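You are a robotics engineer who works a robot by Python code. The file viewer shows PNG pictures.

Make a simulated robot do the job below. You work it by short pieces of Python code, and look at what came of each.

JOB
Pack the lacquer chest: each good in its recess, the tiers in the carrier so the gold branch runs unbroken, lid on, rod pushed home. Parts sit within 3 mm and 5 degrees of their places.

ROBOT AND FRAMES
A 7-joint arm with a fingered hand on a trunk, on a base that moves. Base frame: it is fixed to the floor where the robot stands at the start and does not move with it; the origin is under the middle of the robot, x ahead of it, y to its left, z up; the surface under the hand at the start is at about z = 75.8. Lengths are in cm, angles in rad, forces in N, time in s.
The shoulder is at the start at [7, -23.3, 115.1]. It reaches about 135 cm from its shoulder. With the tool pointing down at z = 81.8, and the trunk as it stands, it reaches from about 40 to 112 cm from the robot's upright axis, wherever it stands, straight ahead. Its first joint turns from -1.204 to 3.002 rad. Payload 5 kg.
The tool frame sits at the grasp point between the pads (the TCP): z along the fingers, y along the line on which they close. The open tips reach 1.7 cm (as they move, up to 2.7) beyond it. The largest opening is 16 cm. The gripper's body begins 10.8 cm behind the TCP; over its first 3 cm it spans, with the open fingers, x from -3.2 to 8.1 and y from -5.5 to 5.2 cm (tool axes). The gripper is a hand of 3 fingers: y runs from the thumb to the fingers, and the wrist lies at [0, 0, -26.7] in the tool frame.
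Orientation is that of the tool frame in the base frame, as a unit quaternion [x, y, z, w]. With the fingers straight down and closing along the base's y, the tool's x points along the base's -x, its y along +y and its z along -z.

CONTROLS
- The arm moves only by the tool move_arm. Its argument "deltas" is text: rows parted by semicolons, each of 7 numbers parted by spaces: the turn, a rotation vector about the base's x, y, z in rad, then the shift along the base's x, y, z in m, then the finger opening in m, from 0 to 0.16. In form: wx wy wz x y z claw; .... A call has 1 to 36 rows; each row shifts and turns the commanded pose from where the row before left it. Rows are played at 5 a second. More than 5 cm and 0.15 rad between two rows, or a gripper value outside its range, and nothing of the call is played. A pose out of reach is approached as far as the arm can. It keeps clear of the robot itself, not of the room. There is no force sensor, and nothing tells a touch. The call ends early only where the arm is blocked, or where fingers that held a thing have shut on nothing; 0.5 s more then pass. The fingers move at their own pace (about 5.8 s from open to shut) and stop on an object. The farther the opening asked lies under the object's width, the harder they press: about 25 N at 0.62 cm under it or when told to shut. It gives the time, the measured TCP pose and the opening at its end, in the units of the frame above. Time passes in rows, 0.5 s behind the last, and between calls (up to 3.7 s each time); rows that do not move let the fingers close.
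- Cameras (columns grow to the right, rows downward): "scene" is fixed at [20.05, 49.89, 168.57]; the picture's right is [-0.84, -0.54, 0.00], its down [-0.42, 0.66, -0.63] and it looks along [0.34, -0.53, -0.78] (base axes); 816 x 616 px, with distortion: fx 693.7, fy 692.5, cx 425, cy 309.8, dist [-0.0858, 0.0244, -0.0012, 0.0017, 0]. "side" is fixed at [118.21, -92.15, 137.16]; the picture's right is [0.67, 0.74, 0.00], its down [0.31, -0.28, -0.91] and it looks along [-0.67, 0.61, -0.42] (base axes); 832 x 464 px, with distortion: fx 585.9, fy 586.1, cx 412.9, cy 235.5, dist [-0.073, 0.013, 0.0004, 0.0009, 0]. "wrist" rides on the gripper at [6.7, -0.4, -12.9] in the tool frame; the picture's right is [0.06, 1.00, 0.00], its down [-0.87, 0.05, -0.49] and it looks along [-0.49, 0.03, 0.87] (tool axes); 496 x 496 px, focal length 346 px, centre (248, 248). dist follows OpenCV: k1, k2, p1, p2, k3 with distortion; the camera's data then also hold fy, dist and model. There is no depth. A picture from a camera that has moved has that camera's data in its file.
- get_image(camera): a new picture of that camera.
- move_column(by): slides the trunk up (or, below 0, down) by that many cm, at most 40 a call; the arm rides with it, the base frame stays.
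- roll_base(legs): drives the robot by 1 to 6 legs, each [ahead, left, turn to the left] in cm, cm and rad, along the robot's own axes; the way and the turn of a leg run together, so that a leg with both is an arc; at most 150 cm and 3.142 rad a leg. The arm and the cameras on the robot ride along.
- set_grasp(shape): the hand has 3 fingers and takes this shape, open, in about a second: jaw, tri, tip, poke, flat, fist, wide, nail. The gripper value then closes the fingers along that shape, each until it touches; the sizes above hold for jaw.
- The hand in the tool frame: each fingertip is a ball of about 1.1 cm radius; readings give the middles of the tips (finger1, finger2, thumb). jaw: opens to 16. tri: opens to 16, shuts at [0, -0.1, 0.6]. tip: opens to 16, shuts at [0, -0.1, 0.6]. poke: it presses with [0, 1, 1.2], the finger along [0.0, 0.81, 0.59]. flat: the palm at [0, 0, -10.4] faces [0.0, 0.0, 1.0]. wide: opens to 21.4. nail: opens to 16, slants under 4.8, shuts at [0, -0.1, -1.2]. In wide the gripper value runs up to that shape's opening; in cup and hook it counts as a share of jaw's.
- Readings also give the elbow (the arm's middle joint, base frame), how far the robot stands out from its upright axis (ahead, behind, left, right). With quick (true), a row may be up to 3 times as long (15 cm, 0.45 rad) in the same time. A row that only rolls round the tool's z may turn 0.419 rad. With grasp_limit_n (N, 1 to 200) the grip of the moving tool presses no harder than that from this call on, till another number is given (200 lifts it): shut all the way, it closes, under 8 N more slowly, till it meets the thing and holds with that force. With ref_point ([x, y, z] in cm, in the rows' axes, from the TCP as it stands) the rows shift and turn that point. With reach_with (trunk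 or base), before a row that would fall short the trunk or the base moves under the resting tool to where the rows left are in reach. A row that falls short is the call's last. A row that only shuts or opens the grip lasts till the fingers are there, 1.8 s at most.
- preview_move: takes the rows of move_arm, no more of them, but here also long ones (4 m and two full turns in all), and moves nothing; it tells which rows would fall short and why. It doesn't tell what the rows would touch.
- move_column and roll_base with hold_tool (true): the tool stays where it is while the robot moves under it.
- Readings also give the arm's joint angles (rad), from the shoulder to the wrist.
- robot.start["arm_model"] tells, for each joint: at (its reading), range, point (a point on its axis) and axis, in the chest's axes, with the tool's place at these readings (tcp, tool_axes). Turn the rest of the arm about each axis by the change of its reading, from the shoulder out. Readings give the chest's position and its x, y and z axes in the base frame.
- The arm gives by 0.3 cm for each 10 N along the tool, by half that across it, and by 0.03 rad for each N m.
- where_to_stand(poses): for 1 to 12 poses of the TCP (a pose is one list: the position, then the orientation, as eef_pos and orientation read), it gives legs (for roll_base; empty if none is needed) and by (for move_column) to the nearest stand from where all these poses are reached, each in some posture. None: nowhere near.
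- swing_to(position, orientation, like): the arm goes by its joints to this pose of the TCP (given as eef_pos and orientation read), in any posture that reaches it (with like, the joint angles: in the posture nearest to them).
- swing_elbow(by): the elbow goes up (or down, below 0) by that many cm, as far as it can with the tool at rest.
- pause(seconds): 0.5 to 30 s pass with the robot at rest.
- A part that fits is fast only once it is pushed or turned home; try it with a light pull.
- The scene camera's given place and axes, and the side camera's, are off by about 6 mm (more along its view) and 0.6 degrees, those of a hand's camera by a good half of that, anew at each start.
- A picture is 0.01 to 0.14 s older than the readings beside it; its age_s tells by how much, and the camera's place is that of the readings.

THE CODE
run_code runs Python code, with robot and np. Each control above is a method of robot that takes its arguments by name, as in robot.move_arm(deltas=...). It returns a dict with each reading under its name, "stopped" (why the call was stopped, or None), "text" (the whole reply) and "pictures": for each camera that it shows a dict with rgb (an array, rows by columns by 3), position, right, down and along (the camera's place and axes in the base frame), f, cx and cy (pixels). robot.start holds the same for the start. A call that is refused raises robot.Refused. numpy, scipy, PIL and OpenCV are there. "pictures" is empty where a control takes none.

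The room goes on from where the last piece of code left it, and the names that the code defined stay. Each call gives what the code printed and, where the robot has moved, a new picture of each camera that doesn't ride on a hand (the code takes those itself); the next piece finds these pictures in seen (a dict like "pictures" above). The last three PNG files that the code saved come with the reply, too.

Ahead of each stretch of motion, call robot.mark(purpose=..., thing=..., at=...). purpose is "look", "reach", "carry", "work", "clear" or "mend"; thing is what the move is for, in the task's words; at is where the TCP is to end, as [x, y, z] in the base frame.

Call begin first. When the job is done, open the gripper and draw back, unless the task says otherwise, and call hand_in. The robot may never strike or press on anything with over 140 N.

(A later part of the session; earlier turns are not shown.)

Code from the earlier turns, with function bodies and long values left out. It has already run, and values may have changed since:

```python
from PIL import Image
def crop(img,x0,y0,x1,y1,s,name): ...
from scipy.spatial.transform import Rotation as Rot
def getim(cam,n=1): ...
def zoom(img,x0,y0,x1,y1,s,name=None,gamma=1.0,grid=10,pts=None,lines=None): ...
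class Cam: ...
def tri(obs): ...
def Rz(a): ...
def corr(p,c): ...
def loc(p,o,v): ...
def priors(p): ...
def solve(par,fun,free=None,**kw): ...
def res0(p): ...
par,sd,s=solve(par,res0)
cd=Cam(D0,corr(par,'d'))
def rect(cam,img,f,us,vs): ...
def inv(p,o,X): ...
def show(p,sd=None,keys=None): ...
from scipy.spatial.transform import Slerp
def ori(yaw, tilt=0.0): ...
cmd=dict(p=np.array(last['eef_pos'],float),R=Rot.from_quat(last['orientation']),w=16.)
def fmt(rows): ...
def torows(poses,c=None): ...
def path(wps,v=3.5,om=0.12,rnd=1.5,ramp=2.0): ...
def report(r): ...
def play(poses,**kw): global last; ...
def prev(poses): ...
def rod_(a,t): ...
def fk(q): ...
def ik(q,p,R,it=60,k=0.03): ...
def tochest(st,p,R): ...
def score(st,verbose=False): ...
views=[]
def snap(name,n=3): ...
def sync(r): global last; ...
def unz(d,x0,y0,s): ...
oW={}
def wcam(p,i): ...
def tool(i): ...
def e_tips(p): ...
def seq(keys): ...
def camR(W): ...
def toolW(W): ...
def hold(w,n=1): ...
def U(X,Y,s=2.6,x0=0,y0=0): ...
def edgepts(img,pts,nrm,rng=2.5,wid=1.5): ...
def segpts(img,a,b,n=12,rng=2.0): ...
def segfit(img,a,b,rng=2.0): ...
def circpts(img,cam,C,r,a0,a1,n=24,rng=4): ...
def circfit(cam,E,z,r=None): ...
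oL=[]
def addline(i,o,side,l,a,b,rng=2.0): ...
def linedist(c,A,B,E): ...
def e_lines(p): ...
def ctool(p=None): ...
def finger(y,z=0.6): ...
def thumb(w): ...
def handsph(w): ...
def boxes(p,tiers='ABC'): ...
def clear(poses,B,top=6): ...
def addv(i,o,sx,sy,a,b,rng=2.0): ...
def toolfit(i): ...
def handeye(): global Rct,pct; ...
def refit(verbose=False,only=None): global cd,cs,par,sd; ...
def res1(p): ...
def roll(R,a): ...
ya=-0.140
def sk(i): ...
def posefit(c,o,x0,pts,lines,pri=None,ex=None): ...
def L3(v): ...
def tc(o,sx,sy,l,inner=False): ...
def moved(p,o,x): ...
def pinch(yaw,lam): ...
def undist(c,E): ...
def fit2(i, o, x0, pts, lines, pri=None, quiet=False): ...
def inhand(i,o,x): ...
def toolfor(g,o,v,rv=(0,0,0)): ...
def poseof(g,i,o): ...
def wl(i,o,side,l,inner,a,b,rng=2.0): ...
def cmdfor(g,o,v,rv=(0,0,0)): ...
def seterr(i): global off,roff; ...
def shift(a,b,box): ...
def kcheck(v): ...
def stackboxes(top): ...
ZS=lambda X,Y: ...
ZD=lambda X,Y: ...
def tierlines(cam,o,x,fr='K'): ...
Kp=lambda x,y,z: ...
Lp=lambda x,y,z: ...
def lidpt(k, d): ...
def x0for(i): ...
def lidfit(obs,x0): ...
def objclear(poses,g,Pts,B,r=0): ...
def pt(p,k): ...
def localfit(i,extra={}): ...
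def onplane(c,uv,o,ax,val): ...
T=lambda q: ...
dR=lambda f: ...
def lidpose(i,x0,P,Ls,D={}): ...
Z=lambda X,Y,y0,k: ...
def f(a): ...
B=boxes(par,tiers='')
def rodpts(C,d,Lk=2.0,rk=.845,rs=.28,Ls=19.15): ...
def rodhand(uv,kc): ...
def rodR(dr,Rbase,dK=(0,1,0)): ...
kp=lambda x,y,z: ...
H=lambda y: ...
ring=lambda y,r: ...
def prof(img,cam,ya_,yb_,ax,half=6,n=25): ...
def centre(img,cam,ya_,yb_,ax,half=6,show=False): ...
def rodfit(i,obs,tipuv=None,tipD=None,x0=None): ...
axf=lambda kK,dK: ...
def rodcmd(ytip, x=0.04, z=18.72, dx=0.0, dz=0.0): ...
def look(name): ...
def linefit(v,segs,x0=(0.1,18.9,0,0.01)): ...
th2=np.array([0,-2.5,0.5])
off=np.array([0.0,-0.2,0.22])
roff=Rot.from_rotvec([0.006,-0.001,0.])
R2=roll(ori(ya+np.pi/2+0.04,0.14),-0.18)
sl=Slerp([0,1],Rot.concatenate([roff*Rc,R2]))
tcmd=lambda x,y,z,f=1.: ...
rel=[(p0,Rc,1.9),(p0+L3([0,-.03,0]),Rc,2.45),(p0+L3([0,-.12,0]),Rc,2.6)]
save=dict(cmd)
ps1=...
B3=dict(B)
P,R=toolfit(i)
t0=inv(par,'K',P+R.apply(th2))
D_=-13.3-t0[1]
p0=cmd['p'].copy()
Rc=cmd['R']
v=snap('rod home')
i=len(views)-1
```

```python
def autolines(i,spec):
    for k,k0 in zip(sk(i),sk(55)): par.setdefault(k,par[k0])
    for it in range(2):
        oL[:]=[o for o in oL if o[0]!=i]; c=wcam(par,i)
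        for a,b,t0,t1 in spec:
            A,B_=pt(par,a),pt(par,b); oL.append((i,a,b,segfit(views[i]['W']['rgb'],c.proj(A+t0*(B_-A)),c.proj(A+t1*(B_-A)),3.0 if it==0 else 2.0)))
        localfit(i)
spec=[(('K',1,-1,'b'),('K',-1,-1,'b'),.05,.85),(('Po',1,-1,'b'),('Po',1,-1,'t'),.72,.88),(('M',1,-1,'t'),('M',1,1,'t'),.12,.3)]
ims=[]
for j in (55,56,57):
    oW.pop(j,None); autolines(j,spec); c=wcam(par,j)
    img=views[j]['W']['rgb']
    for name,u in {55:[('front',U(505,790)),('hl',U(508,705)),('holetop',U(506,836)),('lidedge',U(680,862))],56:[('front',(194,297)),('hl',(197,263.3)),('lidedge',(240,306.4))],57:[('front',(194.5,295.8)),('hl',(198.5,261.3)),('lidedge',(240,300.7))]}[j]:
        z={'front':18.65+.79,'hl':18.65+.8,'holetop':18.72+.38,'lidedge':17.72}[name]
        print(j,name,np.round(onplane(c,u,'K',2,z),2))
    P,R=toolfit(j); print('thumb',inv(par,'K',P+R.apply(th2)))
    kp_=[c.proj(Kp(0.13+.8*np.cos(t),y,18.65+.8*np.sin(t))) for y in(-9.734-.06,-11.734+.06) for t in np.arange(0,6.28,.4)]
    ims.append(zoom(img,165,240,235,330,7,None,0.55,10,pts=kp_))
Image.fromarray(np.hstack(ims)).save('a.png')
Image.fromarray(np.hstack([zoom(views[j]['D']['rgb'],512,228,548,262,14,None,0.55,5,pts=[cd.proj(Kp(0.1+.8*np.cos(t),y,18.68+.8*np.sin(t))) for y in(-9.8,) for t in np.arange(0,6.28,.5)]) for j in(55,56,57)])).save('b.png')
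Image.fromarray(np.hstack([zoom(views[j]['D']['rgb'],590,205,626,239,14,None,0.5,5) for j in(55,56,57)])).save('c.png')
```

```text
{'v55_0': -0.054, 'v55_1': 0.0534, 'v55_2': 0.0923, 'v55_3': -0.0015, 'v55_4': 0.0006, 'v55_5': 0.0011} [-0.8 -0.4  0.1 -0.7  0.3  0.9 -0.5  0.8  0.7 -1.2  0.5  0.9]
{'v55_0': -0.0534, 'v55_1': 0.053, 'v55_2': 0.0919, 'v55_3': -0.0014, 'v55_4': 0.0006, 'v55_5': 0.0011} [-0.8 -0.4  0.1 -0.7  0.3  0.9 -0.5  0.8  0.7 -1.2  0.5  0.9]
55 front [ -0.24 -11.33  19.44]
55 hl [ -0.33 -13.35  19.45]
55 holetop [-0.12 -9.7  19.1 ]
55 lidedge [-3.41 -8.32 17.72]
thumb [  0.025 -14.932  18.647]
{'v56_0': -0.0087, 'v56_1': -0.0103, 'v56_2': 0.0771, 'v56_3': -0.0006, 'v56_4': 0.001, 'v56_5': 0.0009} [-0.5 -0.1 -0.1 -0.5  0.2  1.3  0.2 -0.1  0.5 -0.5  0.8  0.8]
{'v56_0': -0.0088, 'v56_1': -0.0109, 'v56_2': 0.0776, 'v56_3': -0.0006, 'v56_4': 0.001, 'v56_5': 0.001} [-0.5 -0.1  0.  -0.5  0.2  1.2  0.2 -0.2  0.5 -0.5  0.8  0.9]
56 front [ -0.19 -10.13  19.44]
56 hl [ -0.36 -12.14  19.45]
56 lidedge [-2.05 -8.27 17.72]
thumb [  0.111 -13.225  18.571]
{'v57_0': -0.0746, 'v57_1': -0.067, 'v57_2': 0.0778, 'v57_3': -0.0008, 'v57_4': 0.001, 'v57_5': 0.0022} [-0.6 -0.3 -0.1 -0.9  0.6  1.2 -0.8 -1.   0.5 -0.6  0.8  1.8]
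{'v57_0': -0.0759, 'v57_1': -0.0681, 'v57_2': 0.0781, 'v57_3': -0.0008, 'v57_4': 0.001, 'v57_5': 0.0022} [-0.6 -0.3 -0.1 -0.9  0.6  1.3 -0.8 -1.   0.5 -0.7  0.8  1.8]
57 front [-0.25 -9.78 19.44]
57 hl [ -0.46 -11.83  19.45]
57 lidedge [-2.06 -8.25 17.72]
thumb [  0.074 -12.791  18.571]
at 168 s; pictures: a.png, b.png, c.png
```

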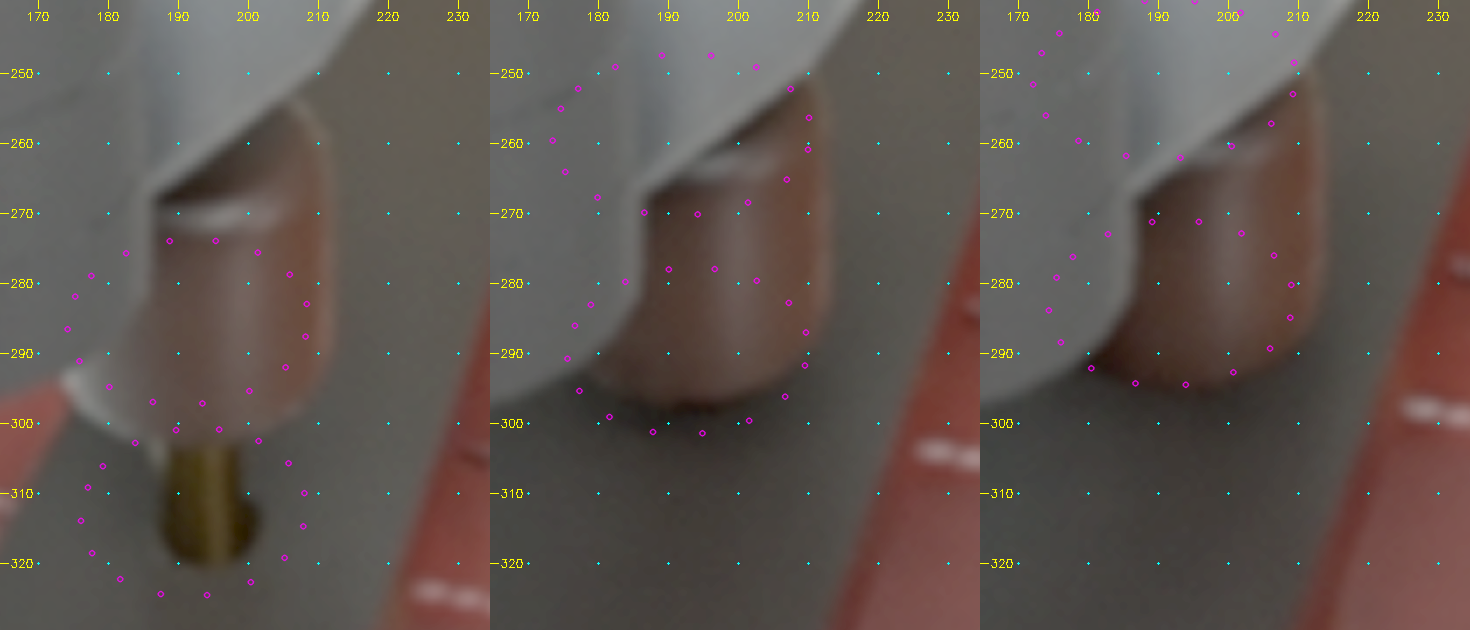

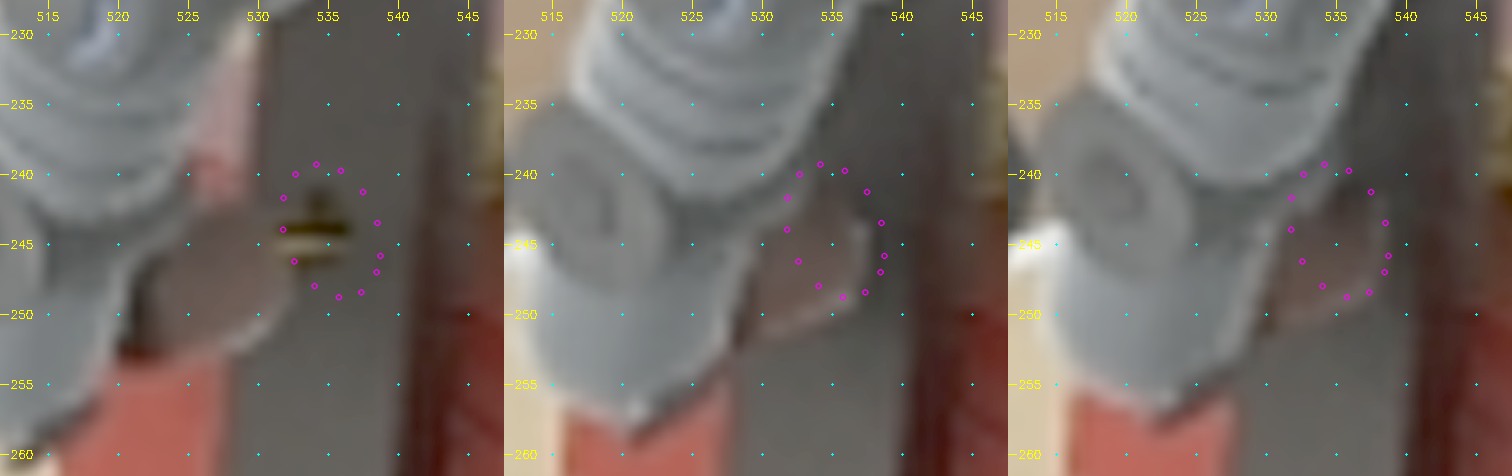

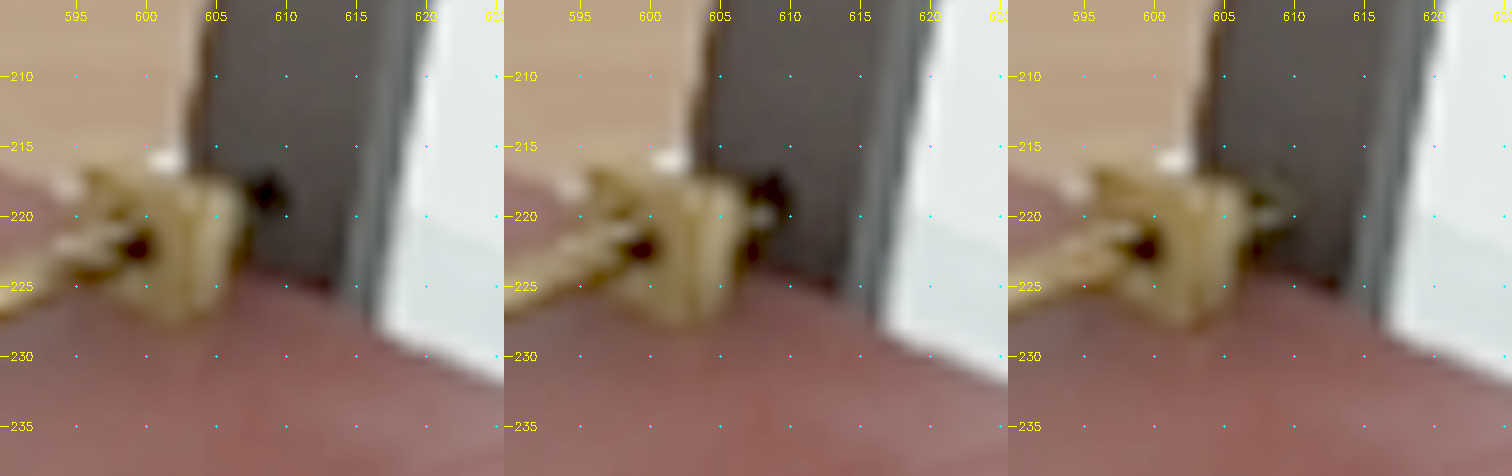

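```python
p0=cmd['p'].copy(); Rc=cmd['R']
ps=path([(p0+L3([0,-2.2,0.1]),Rc,2.8,0.9),(p0+L3([-9,-8,9]),Rc,6.0,2.6)])
clear([(a+off,roff*b,c) for a,b,c in ps],B)
robot.mark(purpose='clear',thing='rod',at=[float(a) for a in ps[-1][0]])
play(ps)
v=snap('final'); i=len(views)-1; print(i); kcheck(v)
zoom(v['S']['rgb'],280,110,460,350,5.5,'b.png',0.7,0)
zoom(v['D']['rgb'],485,155,650,360,7,'c.png',0.7,0,pts=[cd.proj(Kp(0.1+.8*np.cos(t),y,18.68+.8*np.sin(t))) for y in(-9.8,-11.68) for t in np.arange(0,6.28,.8)]);
zoom(v['W']['rgb'],0,0,496,496,2.6,'a.png',0.7,0);
```

```text
11 rows [('stack', (2.04, 0, [-1.5, 2.3, 0.6])), ('post-1', (2.09, 0, [0.0, -2.5, 0.5])), ('bar', (2.95, 0, [0.0, -4.9, -7.6])), ('lug-1', (5.19, 0, [-1.5, 2.3, 0.6])), ('Kbase', (15.43, 0, [-1.5, 2.3, 0.6])), ('mat', (16.47, 0, [1.5, 2.3, 0.6]))]
t 170.0 stopped None pos [ 55.1  -29.12 104.96] err [ 0.021 -0.334  0.391] rot err [ 0.006 -0.002  0.   ] w 5.76 
 tips [[1.52, 4.05, 0.72], [-1.49, 4.01, 0.66], [0.0, -4.09, 0.56]] q [0.319, 2.281, -0.684, 1.707, -0.92, 0.607, -0.789] elbow [4.13, -37.28, 149.26] base [-33.62, 18.75, 0.606]
58
carrier shift px (array([-0.05, -0.31]), 0.885) (array([ 0.01, -0.07]), 0.999) (array([ 0.3 , -0.03]), 0.984) (array([ 0.05, -0.3 ]), 0.989)
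at 170 s; pictures: scene, side, b.png, c.png, a.png
```

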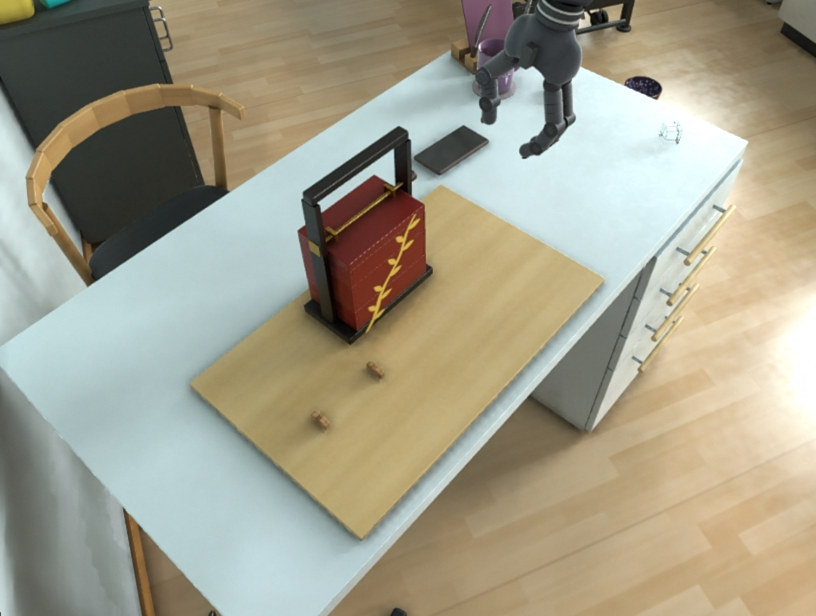

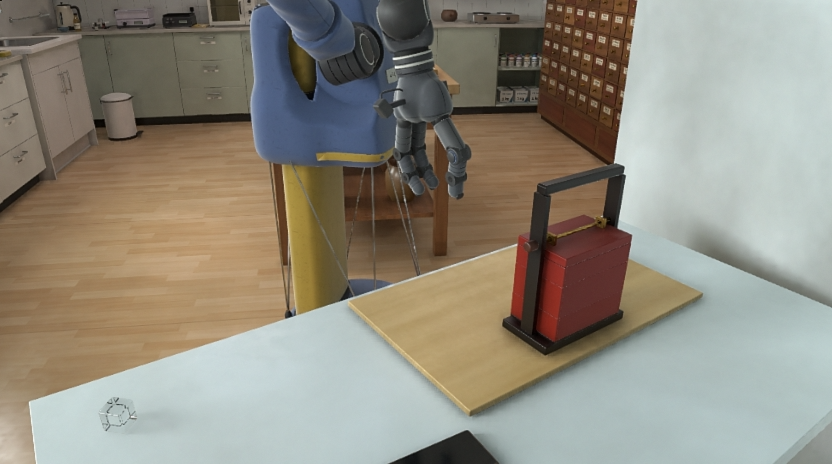

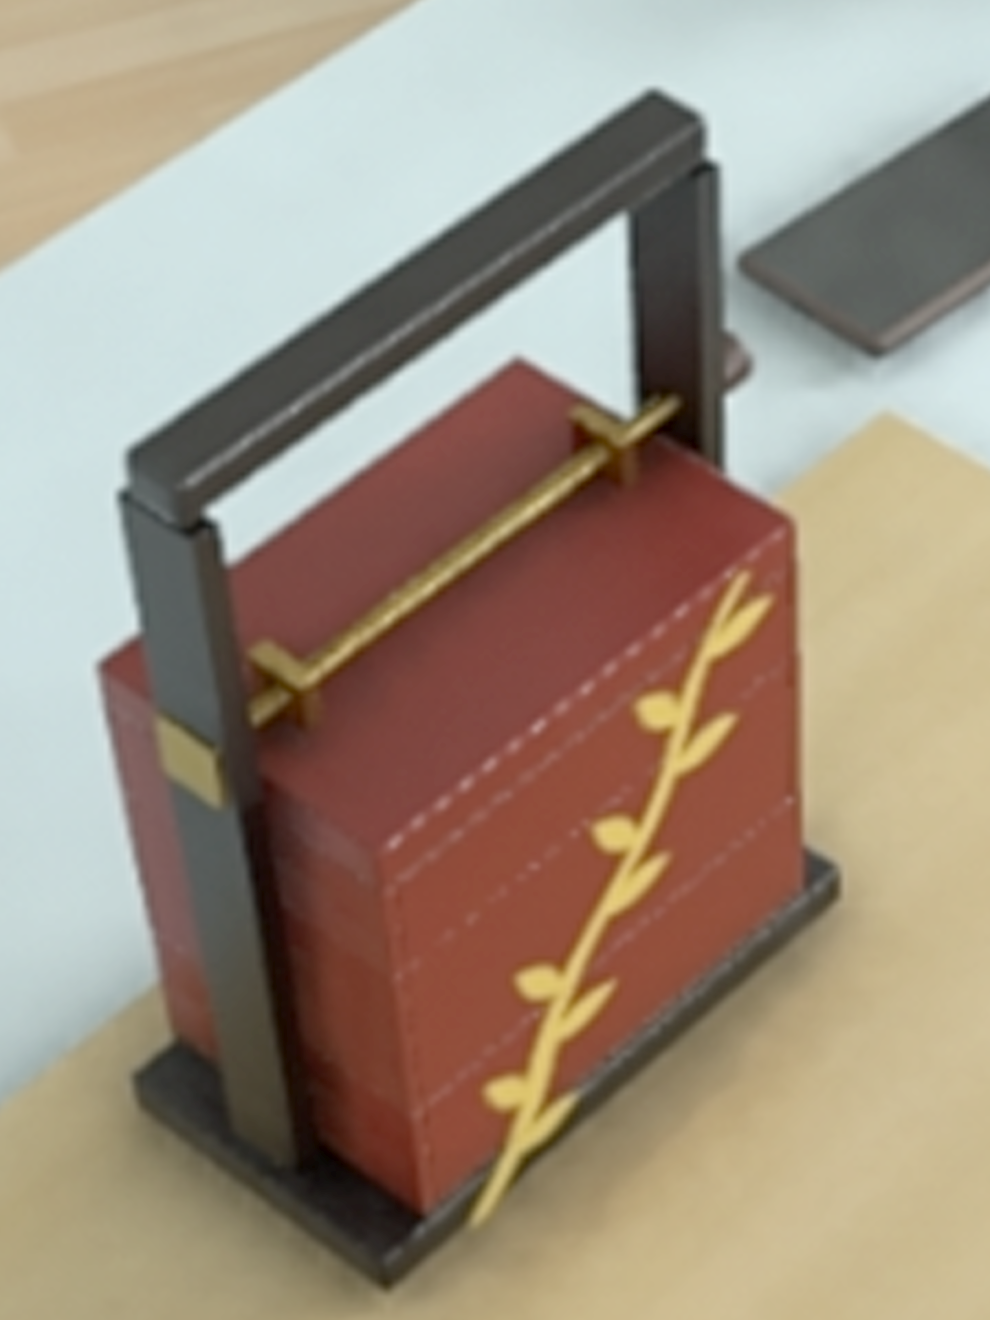

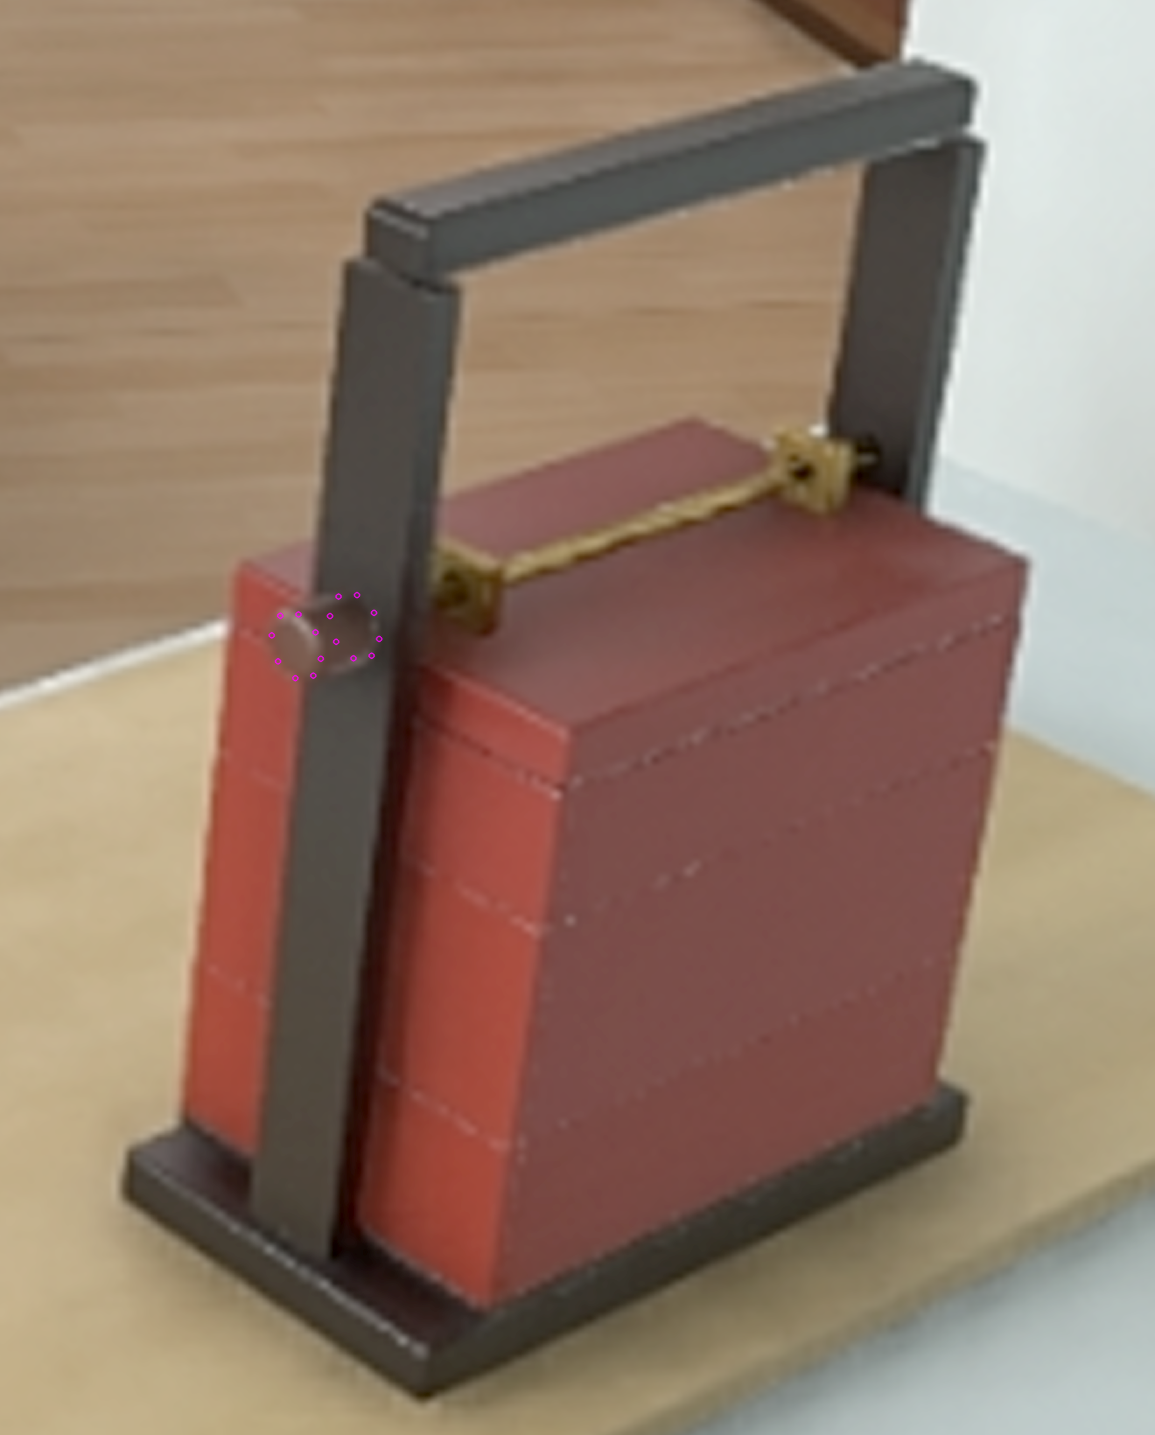

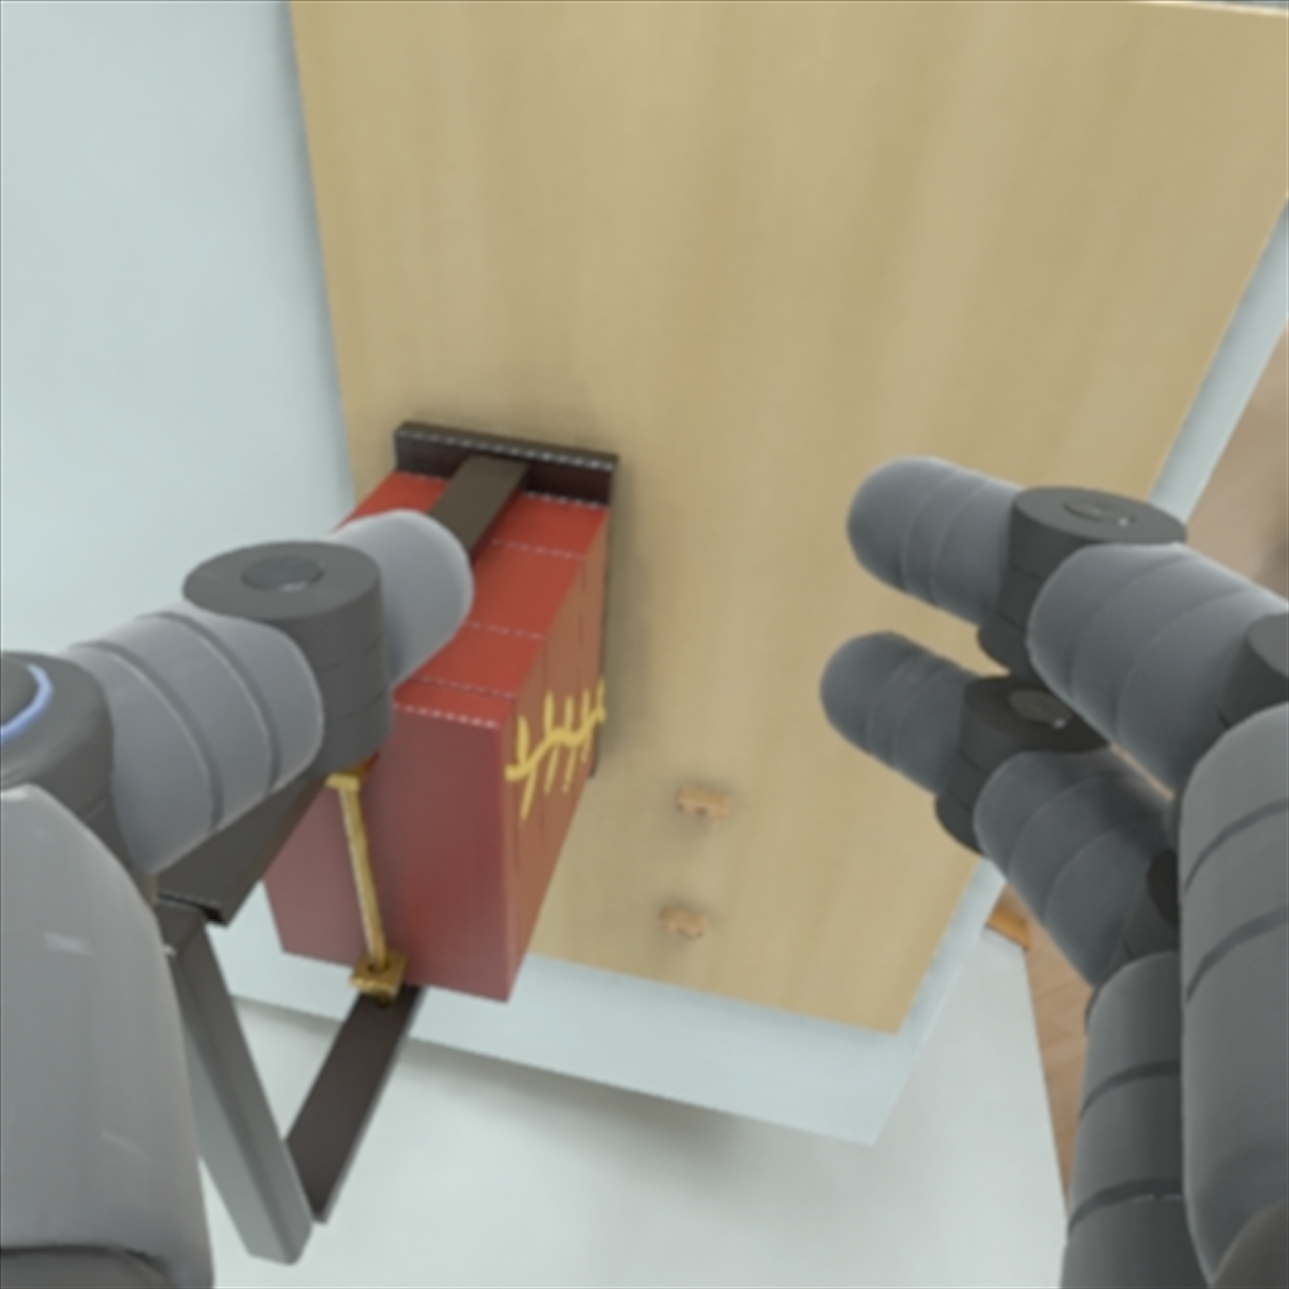

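Request:
hand_in()

```text
Handed in.
```

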